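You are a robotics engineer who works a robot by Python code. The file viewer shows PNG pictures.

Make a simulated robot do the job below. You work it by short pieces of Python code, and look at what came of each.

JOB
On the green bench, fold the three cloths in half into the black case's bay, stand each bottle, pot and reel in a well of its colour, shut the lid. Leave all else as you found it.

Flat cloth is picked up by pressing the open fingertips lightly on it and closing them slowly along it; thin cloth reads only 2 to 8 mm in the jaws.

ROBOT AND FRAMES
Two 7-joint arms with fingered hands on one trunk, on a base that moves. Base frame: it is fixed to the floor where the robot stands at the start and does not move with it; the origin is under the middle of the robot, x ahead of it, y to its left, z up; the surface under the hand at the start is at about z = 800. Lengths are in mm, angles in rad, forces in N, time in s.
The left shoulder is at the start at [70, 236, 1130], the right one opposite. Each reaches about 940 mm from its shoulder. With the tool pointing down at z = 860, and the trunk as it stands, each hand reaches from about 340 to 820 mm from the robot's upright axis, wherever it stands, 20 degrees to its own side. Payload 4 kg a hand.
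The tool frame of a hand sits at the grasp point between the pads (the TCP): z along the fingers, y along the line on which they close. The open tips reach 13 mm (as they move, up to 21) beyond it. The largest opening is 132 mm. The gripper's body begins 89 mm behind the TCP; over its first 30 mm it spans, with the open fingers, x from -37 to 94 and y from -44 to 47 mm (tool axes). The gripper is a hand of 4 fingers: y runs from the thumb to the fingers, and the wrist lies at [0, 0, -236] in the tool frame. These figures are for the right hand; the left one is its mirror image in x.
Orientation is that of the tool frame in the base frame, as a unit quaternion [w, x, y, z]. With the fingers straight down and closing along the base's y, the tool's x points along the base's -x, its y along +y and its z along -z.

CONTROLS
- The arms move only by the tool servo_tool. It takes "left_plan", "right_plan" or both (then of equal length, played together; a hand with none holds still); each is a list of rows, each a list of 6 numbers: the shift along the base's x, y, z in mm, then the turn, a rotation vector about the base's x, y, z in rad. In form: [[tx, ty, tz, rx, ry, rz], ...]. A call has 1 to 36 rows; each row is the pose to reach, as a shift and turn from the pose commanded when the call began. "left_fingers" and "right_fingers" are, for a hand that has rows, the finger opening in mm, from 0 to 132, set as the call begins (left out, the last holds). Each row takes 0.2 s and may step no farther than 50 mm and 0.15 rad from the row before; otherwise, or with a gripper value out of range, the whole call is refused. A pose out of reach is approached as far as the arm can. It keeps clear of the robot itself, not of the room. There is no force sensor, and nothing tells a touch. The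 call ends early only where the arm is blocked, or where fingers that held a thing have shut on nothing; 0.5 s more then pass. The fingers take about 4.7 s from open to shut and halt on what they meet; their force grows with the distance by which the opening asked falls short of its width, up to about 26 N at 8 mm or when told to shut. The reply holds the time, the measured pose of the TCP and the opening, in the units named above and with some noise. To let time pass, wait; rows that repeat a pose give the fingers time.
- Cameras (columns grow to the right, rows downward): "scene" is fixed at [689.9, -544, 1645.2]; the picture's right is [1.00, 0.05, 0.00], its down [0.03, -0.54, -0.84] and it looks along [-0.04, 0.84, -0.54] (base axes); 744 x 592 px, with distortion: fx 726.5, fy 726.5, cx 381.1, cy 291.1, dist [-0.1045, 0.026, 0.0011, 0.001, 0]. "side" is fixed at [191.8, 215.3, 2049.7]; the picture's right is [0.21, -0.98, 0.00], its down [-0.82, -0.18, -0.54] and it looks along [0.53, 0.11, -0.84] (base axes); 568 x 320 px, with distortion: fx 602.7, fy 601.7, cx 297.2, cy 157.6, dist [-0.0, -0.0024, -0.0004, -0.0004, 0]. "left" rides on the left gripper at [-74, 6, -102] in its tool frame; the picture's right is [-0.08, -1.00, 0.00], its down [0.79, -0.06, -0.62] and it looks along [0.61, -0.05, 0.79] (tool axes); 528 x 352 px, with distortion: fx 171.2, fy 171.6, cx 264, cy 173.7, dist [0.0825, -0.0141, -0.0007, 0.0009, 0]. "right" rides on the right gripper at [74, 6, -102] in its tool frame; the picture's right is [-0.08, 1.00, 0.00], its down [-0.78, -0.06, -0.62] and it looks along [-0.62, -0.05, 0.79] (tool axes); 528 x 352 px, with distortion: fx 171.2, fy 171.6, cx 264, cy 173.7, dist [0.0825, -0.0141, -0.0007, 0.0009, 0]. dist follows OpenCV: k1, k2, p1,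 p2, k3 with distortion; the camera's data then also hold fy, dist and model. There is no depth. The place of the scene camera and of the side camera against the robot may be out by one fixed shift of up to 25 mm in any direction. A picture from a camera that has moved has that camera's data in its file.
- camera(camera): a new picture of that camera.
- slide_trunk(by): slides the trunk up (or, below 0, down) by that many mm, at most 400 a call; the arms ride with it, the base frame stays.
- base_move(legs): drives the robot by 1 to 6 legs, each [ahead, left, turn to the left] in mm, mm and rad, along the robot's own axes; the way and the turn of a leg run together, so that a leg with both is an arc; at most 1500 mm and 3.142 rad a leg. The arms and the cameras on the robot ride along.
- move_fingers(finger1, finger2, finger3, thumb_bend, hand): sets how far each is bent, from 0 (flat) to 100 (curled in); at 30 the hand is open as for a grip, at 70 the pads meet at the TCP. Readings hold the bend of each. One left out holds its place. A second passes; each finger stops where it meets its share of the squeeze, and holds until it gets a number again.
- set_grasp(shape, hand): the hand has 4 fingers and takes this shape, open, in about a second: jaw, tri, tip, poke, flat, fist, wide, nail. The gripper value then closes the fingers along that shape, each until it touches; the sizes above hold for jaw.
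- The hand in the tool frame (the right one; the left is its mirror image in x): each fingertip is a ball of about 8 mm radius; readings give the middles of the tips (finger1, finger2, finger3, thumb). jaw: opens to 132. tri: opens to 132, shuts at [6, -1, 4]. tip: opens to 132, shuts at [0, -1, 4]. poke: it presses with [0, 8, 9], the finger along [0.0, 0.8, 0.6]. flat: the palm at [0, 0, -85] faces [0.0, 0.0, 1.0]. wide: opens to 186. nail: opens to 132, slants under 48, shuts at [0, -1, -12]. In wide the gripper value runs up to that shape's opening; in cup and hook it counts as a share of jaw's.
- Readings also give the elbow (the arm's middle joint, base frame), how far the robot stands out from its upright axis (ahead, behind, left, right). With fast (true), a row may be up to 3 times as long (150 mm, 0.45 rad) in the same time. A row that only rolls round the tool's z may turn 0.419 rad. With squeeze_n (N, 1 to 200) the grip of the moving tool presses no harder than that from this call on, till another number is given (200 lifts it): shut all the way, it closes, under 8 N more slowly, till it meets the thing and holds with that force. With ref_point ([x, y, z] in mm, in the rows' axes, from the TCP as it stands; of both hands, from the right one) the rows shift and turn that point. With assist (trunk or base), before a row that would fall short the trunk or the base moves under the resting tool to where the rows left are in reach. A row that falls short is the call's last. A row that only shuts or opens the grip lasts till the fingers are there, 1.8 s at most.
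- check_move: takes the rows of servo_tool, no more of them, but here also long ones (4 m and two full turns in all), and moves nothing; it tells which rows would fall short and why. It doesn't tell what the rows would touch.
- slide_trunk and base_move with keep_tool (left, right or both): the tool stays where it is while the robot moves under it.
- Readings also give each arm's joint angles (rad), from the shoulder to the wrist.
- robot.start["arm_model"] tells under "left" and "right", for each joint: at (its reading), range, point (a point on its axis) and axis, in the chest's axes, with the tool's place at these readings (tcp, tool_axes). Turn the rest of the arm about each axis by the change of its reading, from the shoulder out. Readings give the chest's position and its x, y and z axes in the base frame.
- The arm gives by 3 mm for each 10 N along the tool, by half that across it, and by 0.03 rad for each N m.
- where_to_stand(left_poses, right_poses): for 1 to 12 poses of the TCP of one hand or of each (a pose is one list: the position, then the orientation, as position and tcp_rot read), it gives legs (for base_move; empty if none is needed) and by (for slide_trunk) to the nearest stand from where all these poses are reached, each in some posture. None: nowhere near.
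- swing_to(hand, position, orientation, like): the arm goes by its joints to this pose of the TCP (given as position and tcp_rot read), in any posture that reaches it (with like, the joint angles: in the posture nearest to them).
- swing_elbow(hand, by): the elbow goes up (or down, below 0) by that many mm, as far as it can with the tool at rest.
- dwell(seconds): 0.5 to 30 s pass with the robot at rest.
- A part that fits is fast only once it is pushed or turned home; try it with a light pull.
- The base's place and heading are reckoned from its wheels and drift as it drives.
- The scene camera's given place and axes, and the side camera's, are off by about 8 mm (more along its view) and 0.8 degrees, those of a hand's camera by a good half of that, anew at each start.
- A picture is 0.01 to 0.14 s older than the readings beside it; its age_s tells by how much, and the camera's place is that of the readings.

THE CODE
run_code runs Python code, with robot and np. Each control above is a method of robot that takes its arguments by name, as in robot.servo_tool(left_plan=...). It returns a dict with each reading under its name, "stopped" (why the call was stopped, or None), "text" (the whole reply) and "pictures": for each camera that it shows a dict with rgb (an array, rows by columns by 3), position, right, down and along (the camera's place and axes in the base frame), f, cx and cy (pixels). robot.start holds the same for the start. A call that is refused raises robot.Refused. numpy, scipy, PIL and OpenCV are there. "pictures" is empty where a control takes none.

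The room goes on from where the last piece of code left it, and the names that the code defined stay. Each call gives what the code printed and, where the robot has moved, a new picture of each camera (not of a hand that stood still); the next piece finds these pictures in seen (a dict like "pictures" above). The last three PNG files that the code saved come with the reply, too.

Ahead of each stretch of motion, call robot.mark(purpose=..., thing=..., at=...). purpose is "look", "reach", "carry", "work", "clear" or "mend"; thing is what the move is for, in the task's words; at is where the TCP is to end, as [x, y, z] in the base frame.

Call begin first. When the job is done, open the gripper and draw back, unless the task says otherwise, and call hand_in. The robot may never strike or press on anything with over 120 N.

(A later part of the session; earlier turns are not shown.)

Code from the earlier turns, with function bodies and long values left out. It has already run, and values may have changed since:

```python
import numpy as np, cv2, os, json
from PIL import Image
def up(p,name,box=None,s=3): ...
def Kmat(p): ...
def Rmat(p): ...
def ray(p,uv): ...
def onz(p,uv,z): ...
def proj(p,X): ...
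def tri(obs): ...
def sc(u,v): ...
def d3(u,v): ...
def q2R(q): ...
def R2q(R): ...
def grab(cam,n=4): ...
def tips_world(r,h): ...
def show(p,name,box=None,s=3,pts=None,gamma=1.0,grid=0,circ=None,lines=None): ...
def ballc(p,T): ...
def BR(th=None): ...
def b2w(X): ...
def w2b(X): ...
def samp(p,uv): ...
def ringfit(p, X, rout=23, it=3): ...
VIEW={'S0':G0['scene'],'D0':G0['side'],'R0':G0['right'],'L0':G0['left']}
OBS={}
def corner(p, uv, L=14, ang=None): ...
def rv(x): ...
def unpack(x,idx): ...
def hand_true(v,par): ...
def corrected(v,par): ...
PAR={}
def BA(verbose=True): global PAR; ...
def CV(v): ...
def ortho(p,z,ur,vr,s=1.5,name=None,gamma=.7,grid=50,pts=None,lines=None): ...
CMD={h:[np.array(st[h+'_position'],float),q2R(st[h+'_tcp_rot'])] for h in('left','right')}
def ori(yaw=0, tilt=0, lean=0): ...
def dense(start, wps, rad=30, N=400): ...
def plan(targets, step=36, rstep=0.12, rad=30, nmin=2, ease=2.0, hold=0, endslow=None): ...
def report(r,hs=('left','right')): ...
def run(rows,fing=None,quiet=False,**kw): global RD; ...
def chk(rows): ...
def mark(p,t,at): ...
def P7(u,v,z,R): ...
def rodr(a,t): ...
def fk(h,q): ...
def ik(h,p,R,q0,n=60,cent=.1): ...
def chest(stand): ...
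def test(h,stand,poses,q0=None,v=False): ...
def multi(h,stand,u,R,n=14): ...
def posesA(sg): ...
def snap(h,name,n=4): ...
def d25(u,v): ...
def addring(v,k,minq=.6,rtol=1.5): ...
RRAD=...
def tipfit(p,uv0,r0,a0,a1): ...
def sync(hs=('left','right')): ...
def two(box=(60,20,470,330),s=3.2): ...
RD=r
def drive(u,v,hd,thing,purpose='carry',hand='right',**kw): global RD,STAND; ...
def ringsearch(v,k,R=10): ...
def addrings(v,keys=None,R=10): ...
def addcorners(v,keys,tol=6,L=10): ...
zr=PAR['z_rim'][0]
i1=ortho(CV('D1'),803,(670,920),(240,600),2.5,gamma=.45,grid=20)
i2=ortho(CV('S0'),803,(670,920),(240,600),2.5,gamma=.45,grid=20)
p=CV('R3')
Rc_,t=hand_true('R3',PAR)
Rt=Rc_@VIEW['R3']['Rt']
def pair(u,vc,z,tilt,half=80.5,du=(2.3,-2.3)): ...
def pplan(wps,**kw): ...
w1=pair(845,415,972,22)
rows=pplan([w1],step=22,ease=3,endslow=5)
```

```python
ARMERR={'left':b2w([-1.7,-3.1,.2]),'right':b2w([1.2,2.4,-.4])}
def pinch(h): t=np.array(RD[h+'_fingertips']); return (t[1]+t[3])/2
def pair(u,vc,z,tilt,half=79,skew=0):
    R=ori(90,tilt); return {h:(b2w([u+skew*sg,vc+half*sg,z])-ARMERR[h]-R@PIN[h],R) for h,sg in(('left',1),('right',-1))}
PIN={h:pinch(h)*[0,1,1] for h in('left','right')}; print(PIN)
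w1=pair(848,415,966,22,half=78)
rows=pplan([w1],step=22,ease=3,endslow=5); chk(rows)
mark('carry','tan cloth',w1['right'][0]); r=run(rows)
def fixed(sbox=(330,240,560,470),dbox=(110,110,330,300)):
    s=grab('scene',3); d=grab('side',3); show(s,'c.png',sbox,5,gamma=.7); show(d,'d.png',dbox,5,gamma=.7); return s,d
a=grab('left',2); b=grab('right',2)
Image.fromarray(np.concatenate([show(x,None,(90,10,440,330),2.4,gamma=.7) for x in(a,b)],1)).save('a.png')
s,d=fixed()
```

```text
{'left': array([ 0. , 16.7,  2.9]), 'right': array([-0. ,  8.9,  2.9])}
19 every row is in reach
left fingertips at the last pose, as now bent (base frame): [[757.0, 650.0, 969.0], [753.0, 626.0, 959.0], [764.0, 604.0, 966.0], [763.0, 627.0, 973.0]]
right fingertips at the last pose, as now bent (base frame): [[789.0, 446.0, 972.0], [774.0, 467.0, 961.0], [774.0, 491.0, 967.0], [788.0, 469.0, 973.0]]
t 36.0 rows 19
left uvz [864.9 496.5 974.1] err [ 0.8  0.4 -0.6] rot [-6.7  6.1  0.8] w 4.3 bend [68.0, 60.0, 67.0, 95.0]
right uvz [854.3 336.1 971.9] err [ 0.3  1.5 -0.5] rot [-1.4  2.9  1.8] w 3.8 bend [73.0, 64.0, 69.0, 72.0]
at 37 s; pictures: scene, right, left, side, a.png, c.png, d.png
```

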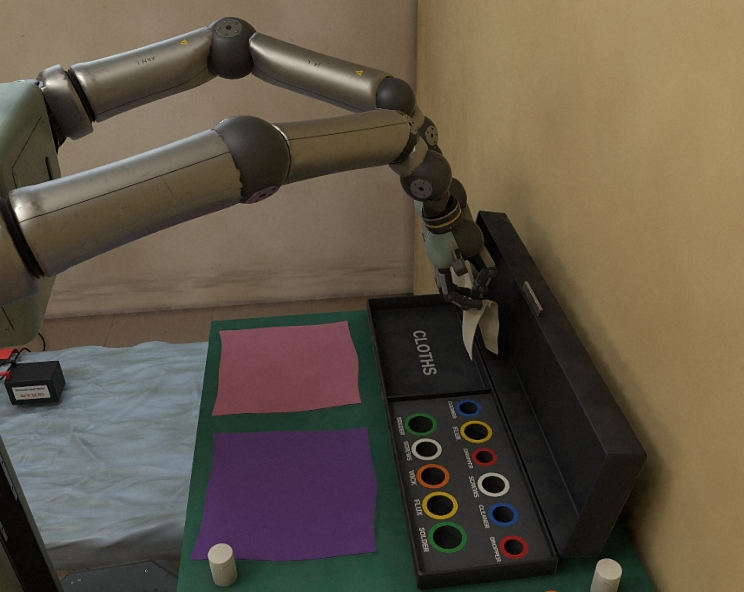

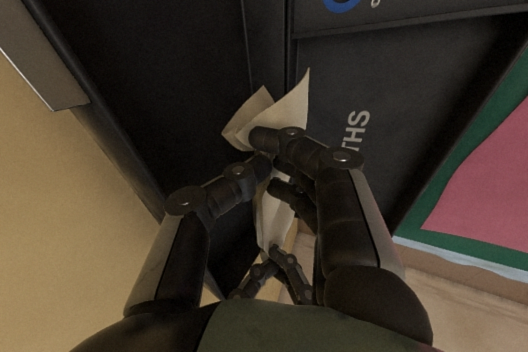

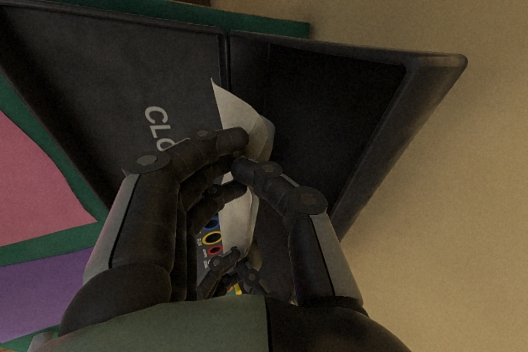

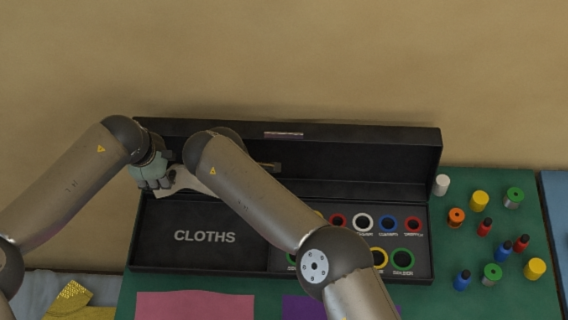

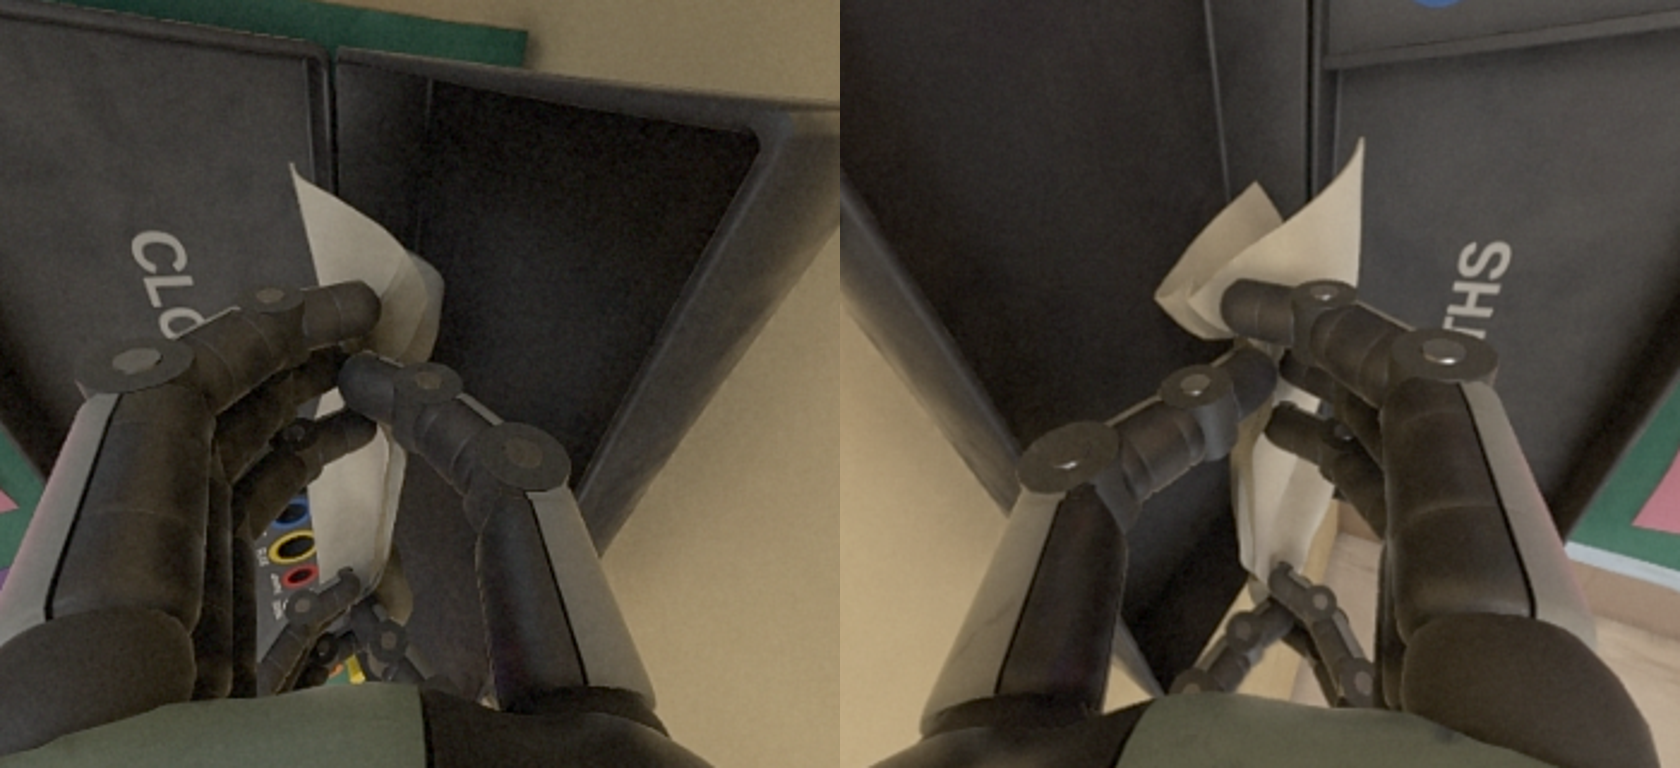

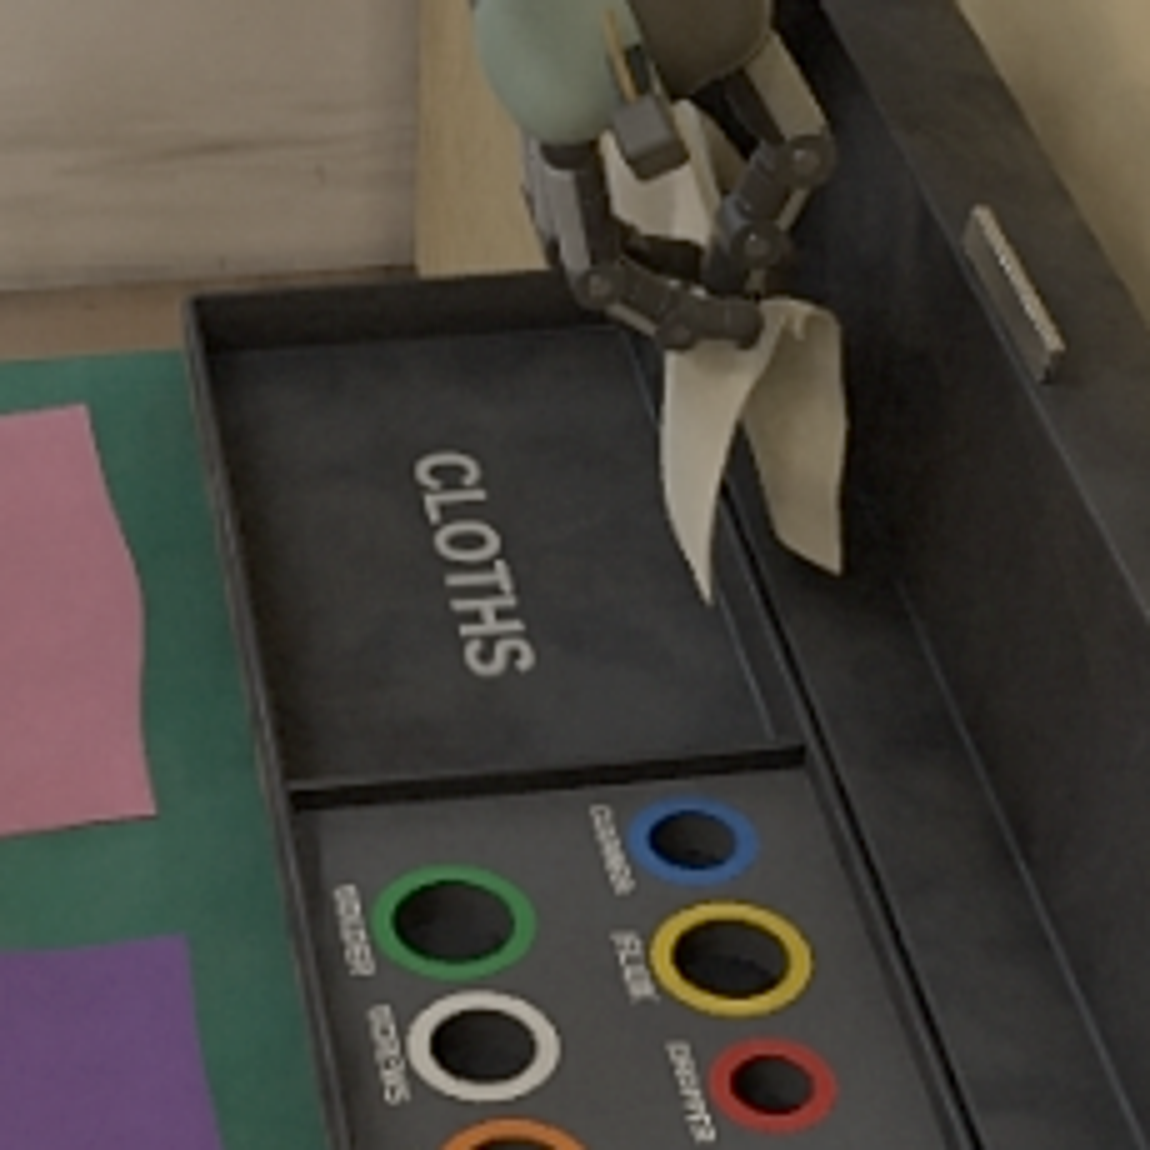

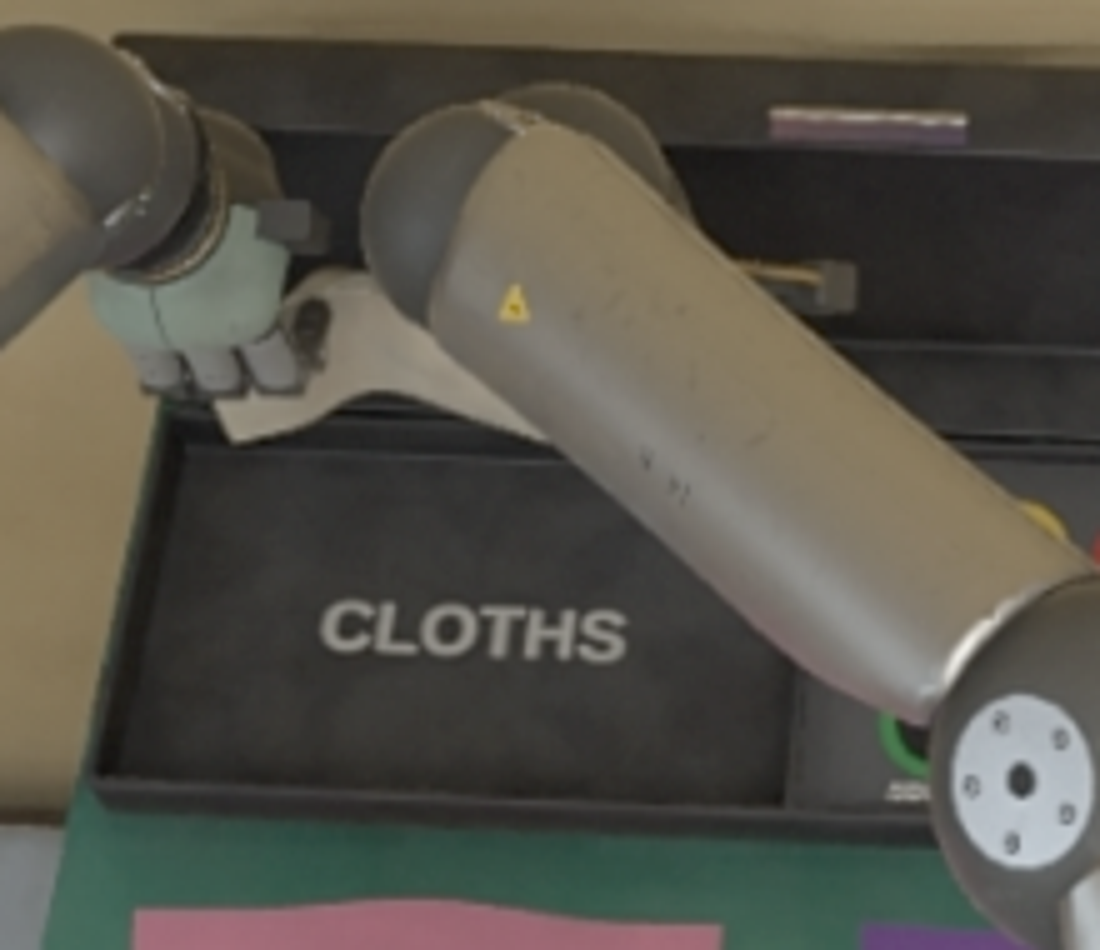

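```python
snap('left','L5',2); snap('right','R5',2); VIEW['S5']=s; VIEW['D5']=d
def cp(box,s_): return lambda u,v:np.array([box[0]+(u+.5)/s_-.5,box[1]+(v+.5)/s_-.5])
fh=cp((90,10),2.4); fs=cp((330,240),5); fd=cp((110,110),5)
for n_,o in {'nearR':[('S5',fs(709,604)),('R5',fh(1362-840,137))],'farR':[('S5',fs(840,575)),('R5',fh(1257-840,182))],'nearL':[('D5',fd(233,443)),('L5',fh(291,163))]}.items():
    X,e=tri([(CV(v),uv) for v,uv in o]); print(n_,w2b(X),e)
```

```text
nearR [842.7 289.1 876.9] [array([ 0.8, -0.1]), array([1.5, 0.1])]
farR [890.7 305.1 871.8] [array([ 0.1, -0. ]), array([ 0.2, -0. ])]
nearL [851.3 528.  848.5] [array([-0.1,  0.1]), array([0.2, 0.1])]
at 37 s; pictures: none, as the robot has not moved
```

```python
def pair2(l,r_,tilt,vc=416,half=78):
    R=ori(90,tilt); return {h:(b2w([q[0],vc+half*sg,q[1]])-ARMERR[h]-R@PIN[h],R) for h,sg,q in(('left',1,l),('right',-1,r_))}
wps=[pair2((845,918),(850,910),22),pair2((800,868),(810,864),25),pair2((751,827),(762,826),28)]
rows=pplan(wps,step=13,ease=2,endslow=4,rad=20); chk(rows)
mark('carry','tan cloth',wps[-1]['right'][0]); r=run(rows)
def looks(sbox=(340,260,540,430),dbox=(110,150,310,300),hbox=(60,0,470,330)):
    a=grab('left',2); b=grab('right',2)
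    Image.fromarray(np.concatenate([show(x,None,hbox,2.1,gamma=.7) for x in(a,b)],1)).save('a.png')
    return fixed(sbox,dbox)
s,d=looks()
```

```text
18 every row is in reach
left fingertips at the last pose, as now bent (base frame): [[660.0, 635.0, 830.0], [659.0, 611.0, 820.0], [669.0, 590.0, 828.0], [666.0, 613.0, 834.0]]
right fingertips at the last pose, as now bent (base frame): [[703.0, 433.0, 832.0], [689.0, 454.0, 820.0], [690.0, 478.0, 827.0], [702.0, 456.0, 834.0]]
t 41.1 rows 18
left uvz [765.5 497.2 836.6] err [-0.6  0.1 -0.6] rot [ 0.9  1.4 -1.6] w 4.1 bend [68.0, 60.0, 67.0, 86.0]
right uvz [765.8 337.5 833.7] err [-1.5  1.9  0.5] rot [-1.6  4.4 -2.2] w 3.8 bend [73.0, 64.0, 69.0, 72.0]
at 41 s; pictures: scene, right, left, side, a.png, c.png, d.png
```

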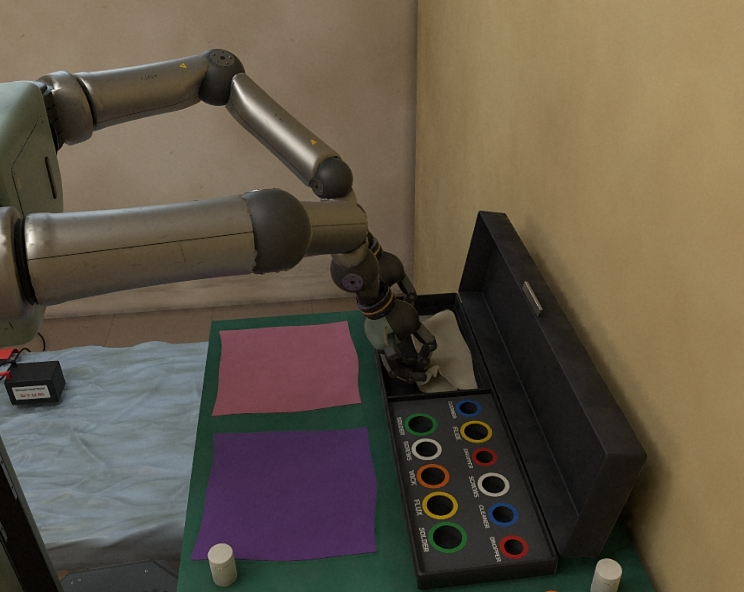

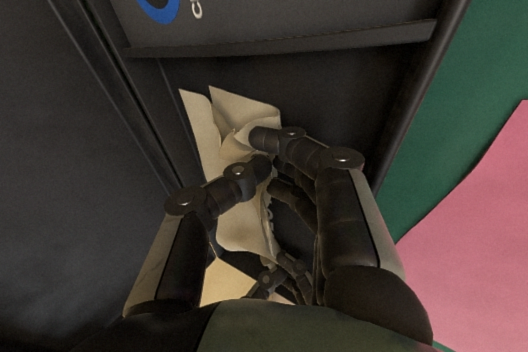

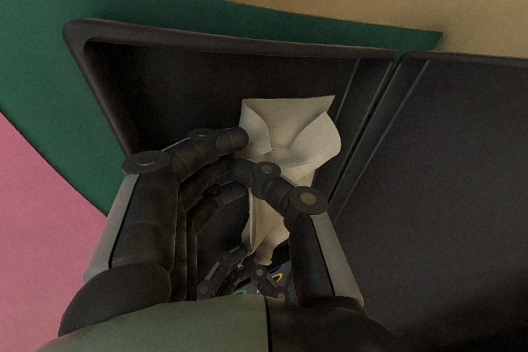

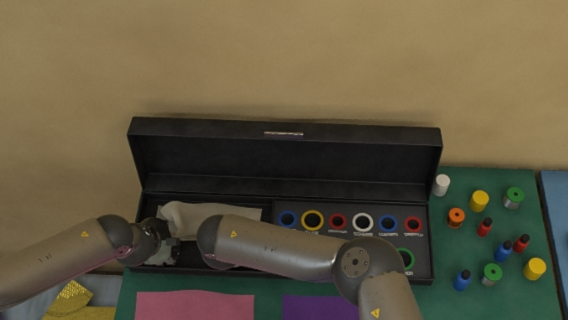

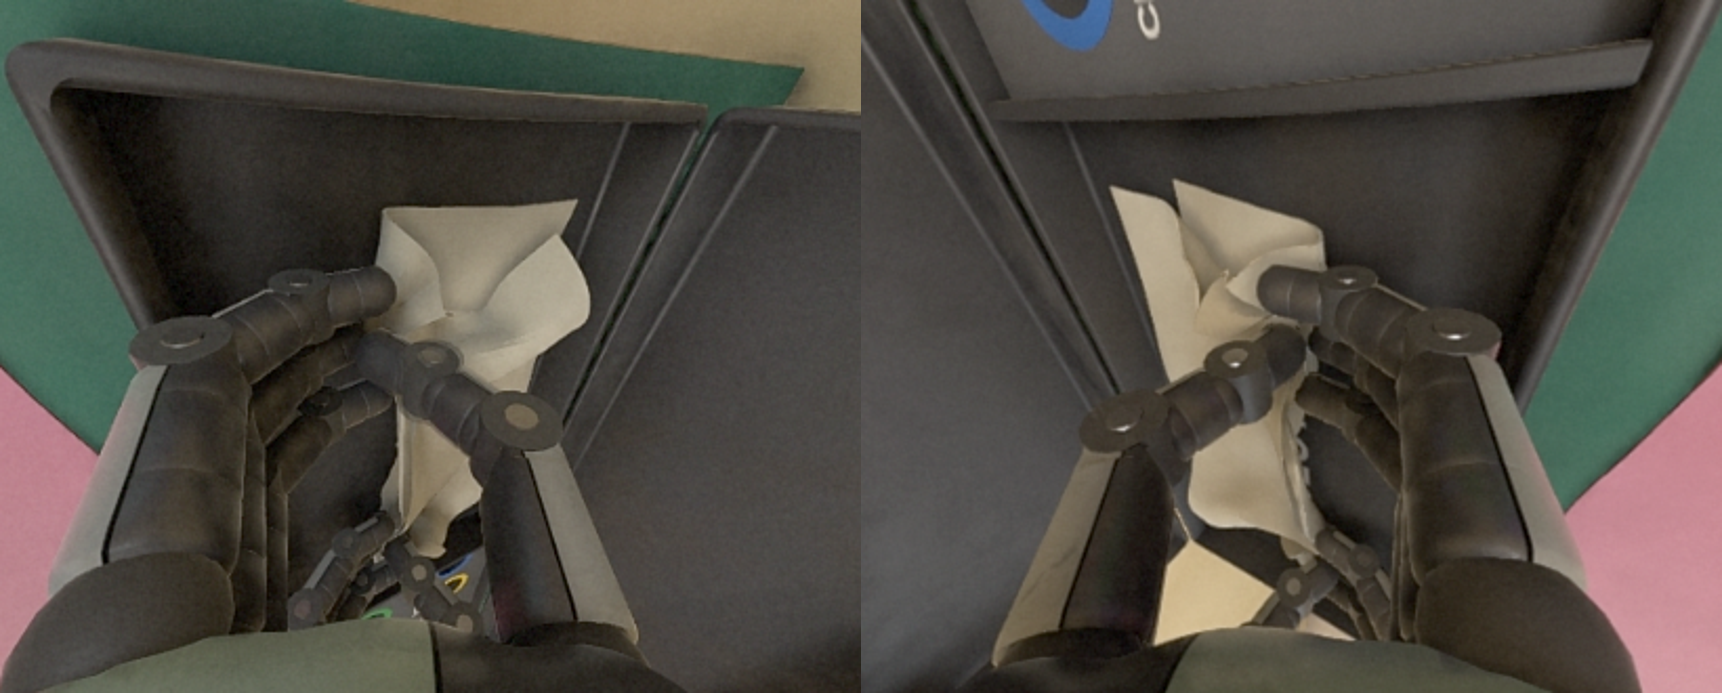

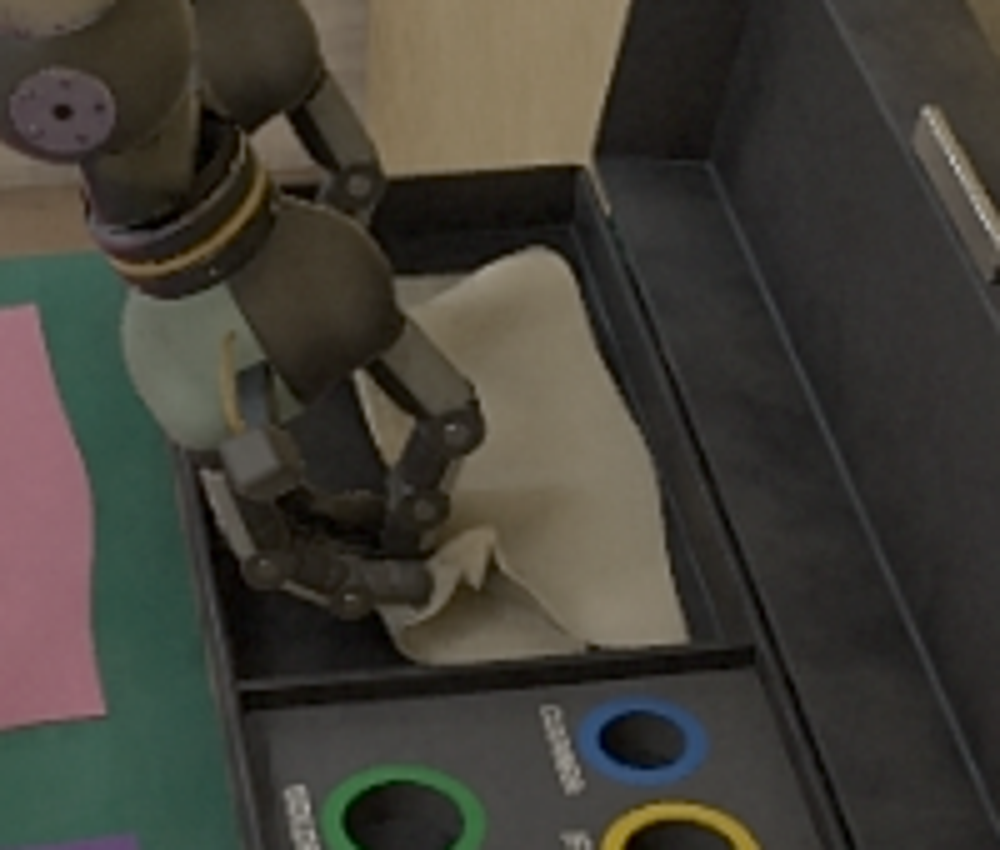

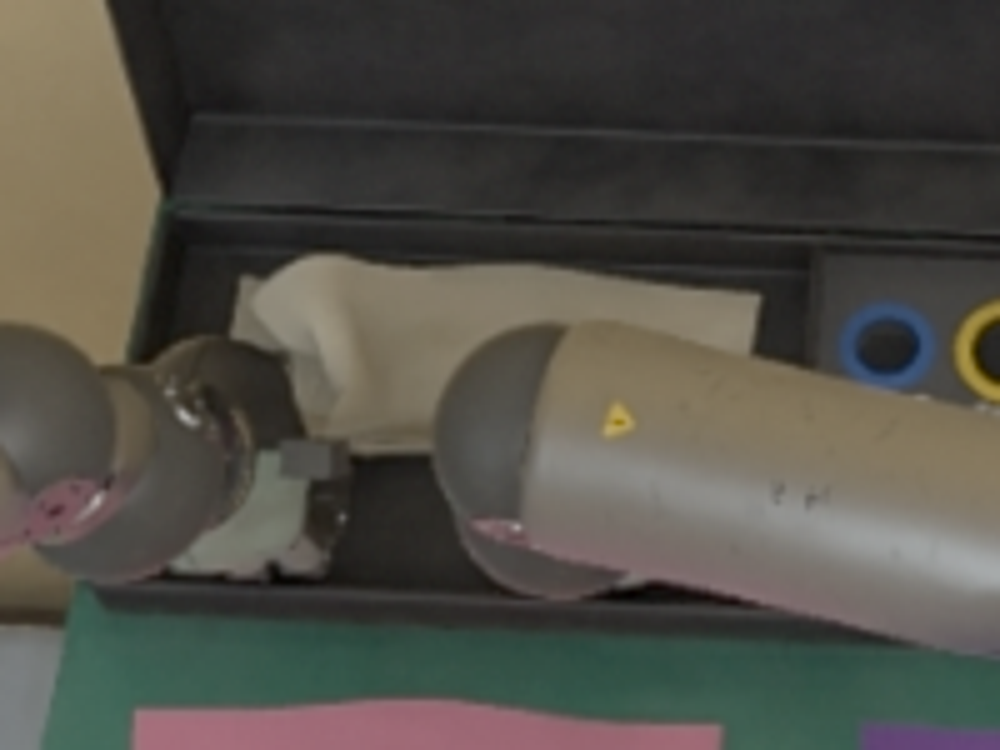

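```python
snap('left','L6',4); snap('right','R6',4); VIEW['S6']=grab('scene',4); VIEW['D6']=grab('side',4)
ims=[ortho(CV(v),809,(690,890),(255,575),2.6,gamma=.6,grid=20) for v in('D6','S6','L6','R6')]
Image.fromarray(np.concatenate([np.concatenate(ims[:2],1),np.concatenate(ims[2:],1)],0)).save('a.png')
show(VIEW['L6'],'b.png',(220,80,360,220),7,gamma=.6);
```

```text
at 41 s; pictures: a.png, b.png
```

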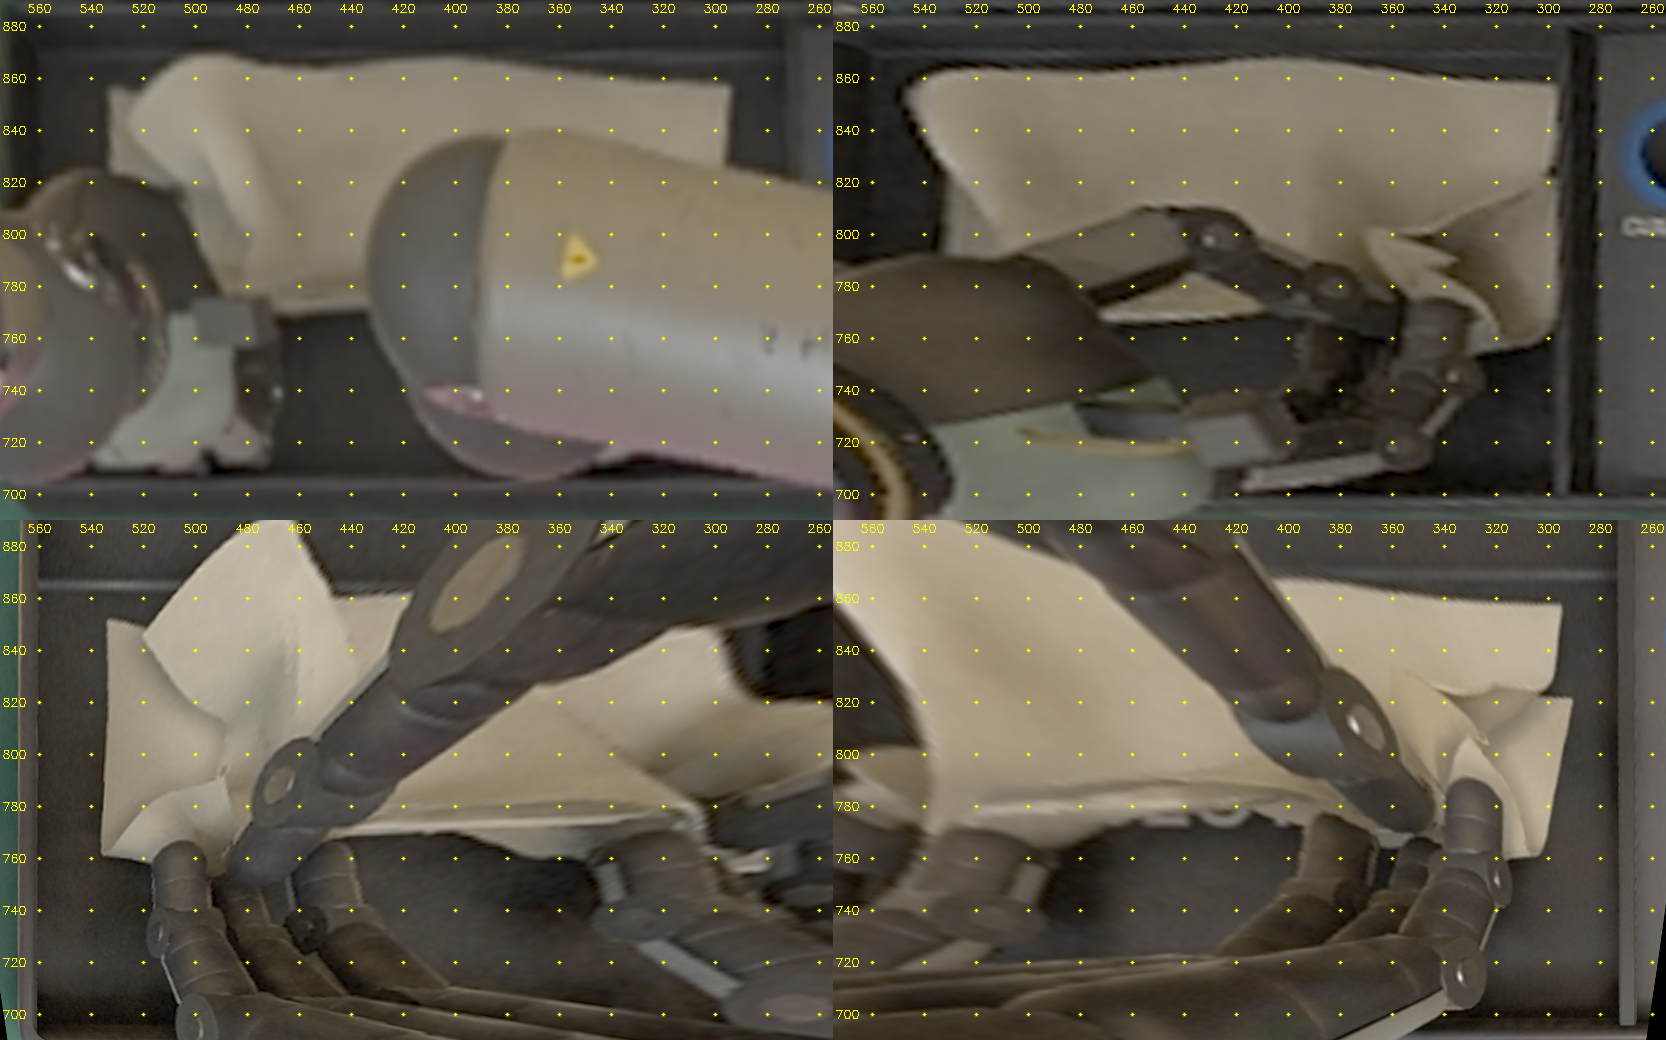

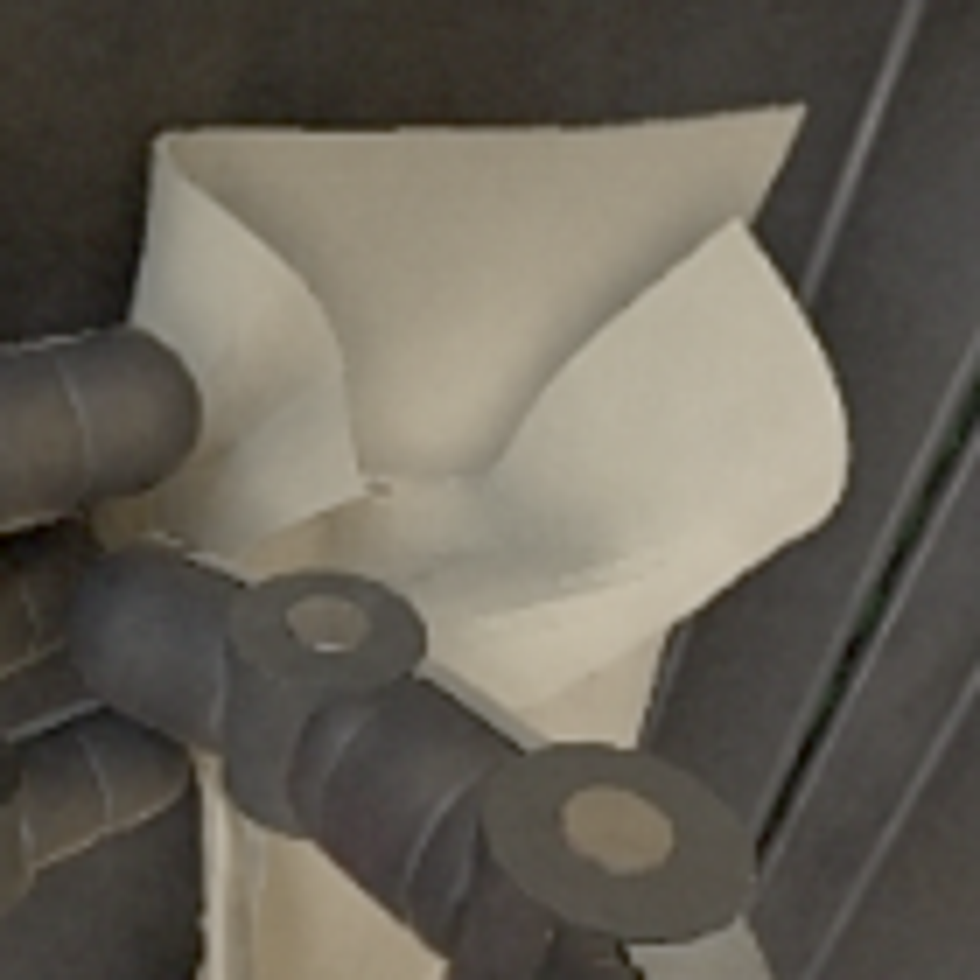

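```python
w=pair2((742,824),(750,823),28)
mark('carry','tan cloth',w['right'][0]); run(pplan([w],step=6,ease=1))
def release(lift=70,back=12,w=56):
    tg={h:[(CMD[h][0]+b2w([-back,0,lift]),ori(90,18))] for h in('left','right')}
    rows=plan(tg,step=16,ease=3,endslow=2)
    rows={h:np.r_[np.zeros((4,6)),rows[h]] for h in rows}
    mark('clear','cloth',tg['right'][0][0]); return run(rows,{'left':w,'right':w})
r=release()
s,d=looks()
```

```text
t 42.3 rows 4
left uvz [758.5 497.4 835. ] err [1.5 0.3 0.8] rot [-1.8 -2.8  2.2] w 3.8 bend [68.0, 61.0, 67.0, 94.0]
right uvz [755.5 336.9 831.2] err [0.1 1.3 1. ] rot [ 0.9  1.4 -1.6] w 3.6 bend [73.0, 64.0, 69.0, 72.0]
t 46.7 rows 11
left uvz [745.2 496.4 904.2] err [ 0.1 -0.7 -0. ] rot [ 1.  -3.6  1.3] w 55.7 bend [53.0, 53.0, 53.0, 53.0]
right uvz [743.  336.7 900.4] err [-0.4  1.1  0.2] rot [-2.6  3.7  0.7] w 56.2 bend [53.0, 53.0, 53.0, 53.0]
at 47 s; pictures: scene, right, left, side, a.png, c.png, d.png
```

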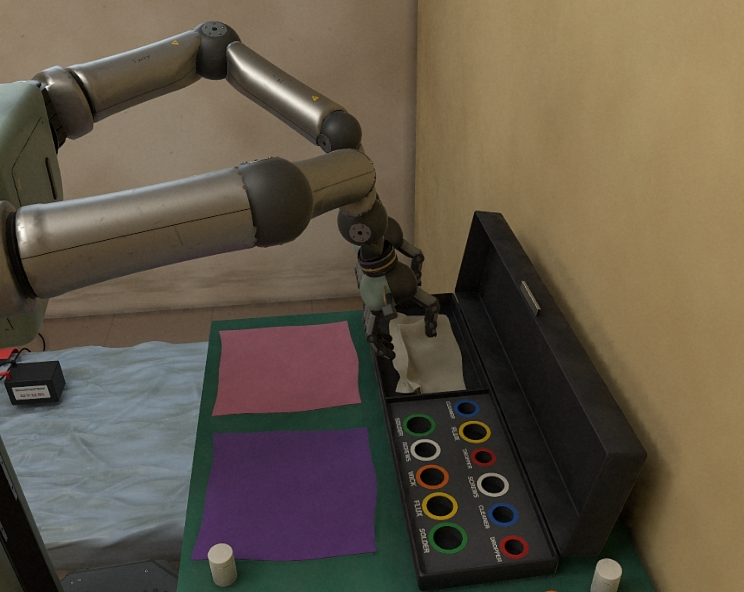

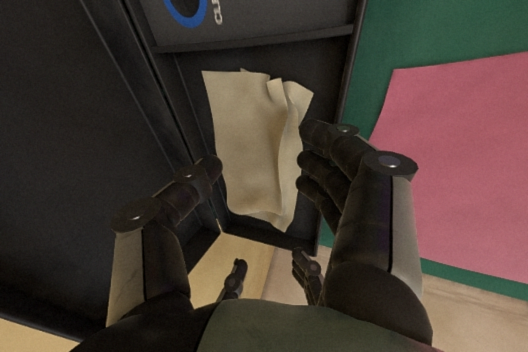

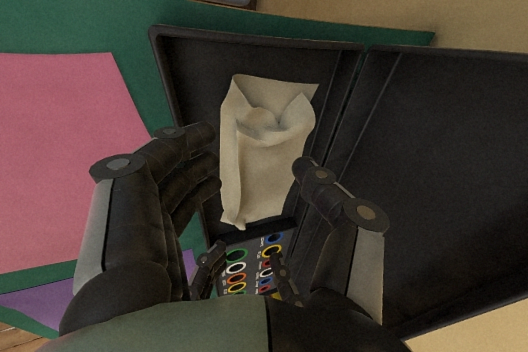

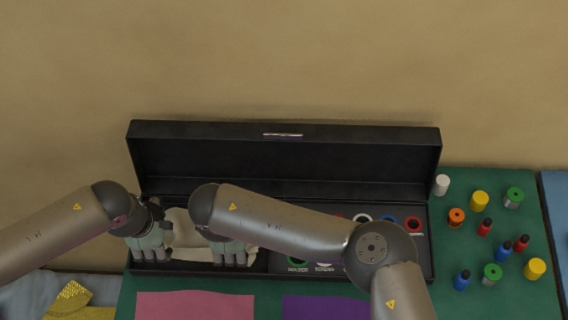

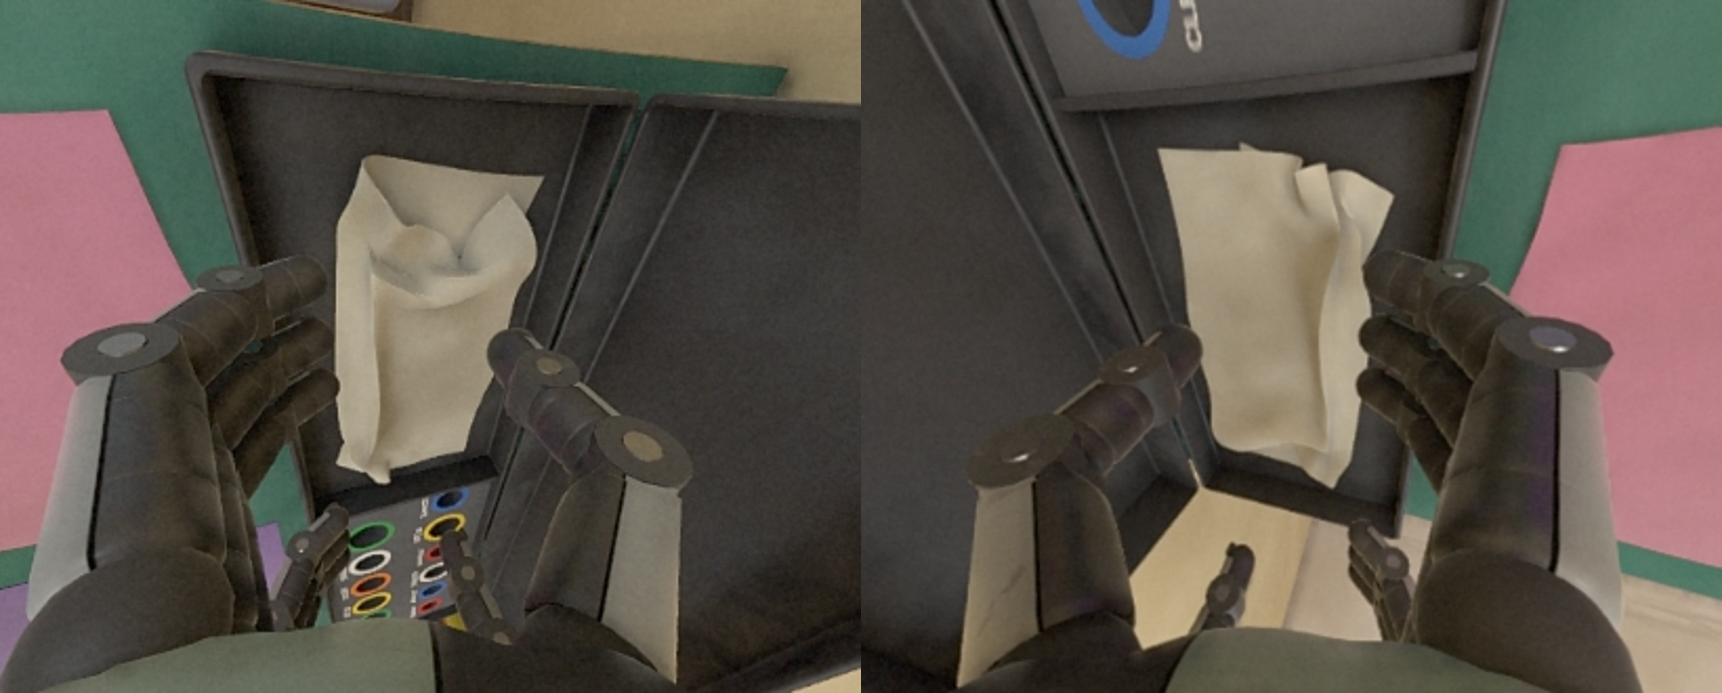

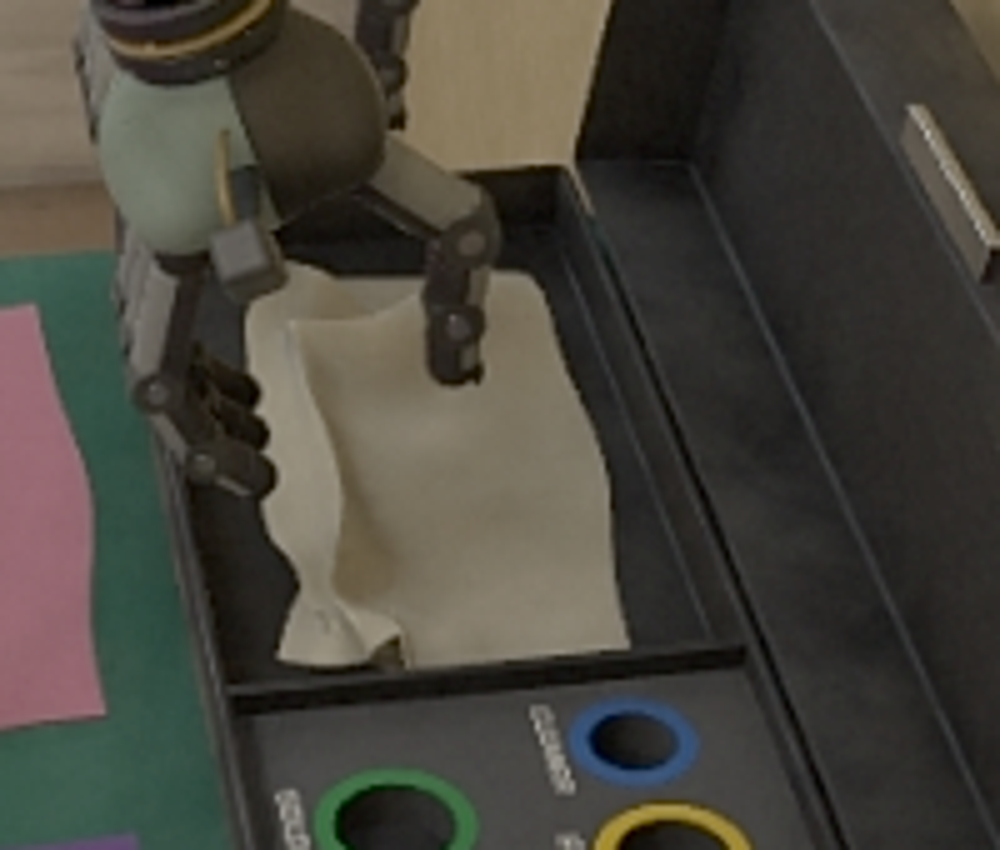

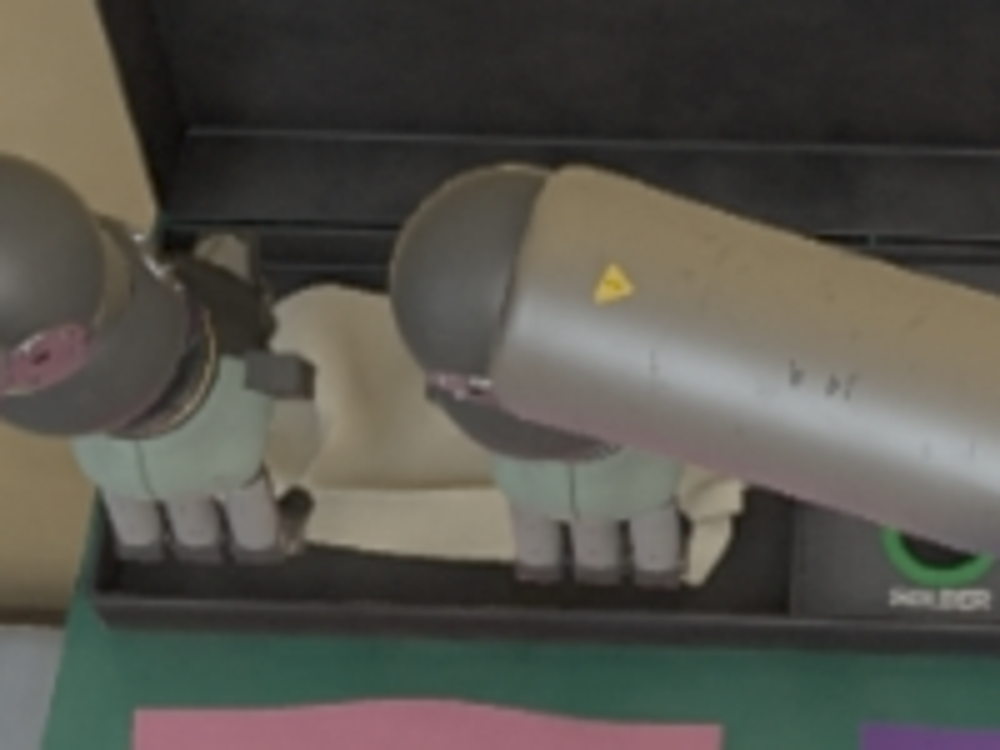

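```python
snap('left','L7',4); snap('right','R7',4); VIEW['S7']=grab('scene',4); VIEW['D7']=grab('side',4)
ims=[ortho(CV(v),809,(680,890),(255,575),2.6,gamma=.6,grid=20) for v in('D7','S7','L7','R7')]
Image.fromarray(np.concatenate([np.concatenate(ims[:2],1),np.concatenate(ims[2:],1)],0)).save('a.png')
show(VIEW['L7'],'b.png',(200,60,340,240),6,gamma=.6); show(VIEW['R7'],'c.png',(190,55,330,240),6,gamma=.6)
for k in RRAD:
    f=ringsearch('S7',k)
    if f: print(k,w2b(onz(CV('S7'),f[0],PAR['z_foam'][0])-PAR['X_'+k]))
```

```text
blueA [-3.3  0.1 -0. ]
yelB [-2.4  0.   0. ]
redA [-1.6 -0.1  0. ]
whB [-0.8 -0.2  0. ]
blueB [-0.1 -0.2  0. ]
redB [ 0.6 -0.2  0. ]
grA [-2.8 -0.9 -0.1]
whA [-2.  -1.2 -0. ]
or [-1.3 -1.2 -0. ]
yelA [-0.5 -1.2  0. ]
grB [ 0.2 -1.2 -0. ]
at 47 s; pictures: a.png, b.png, c.png
```

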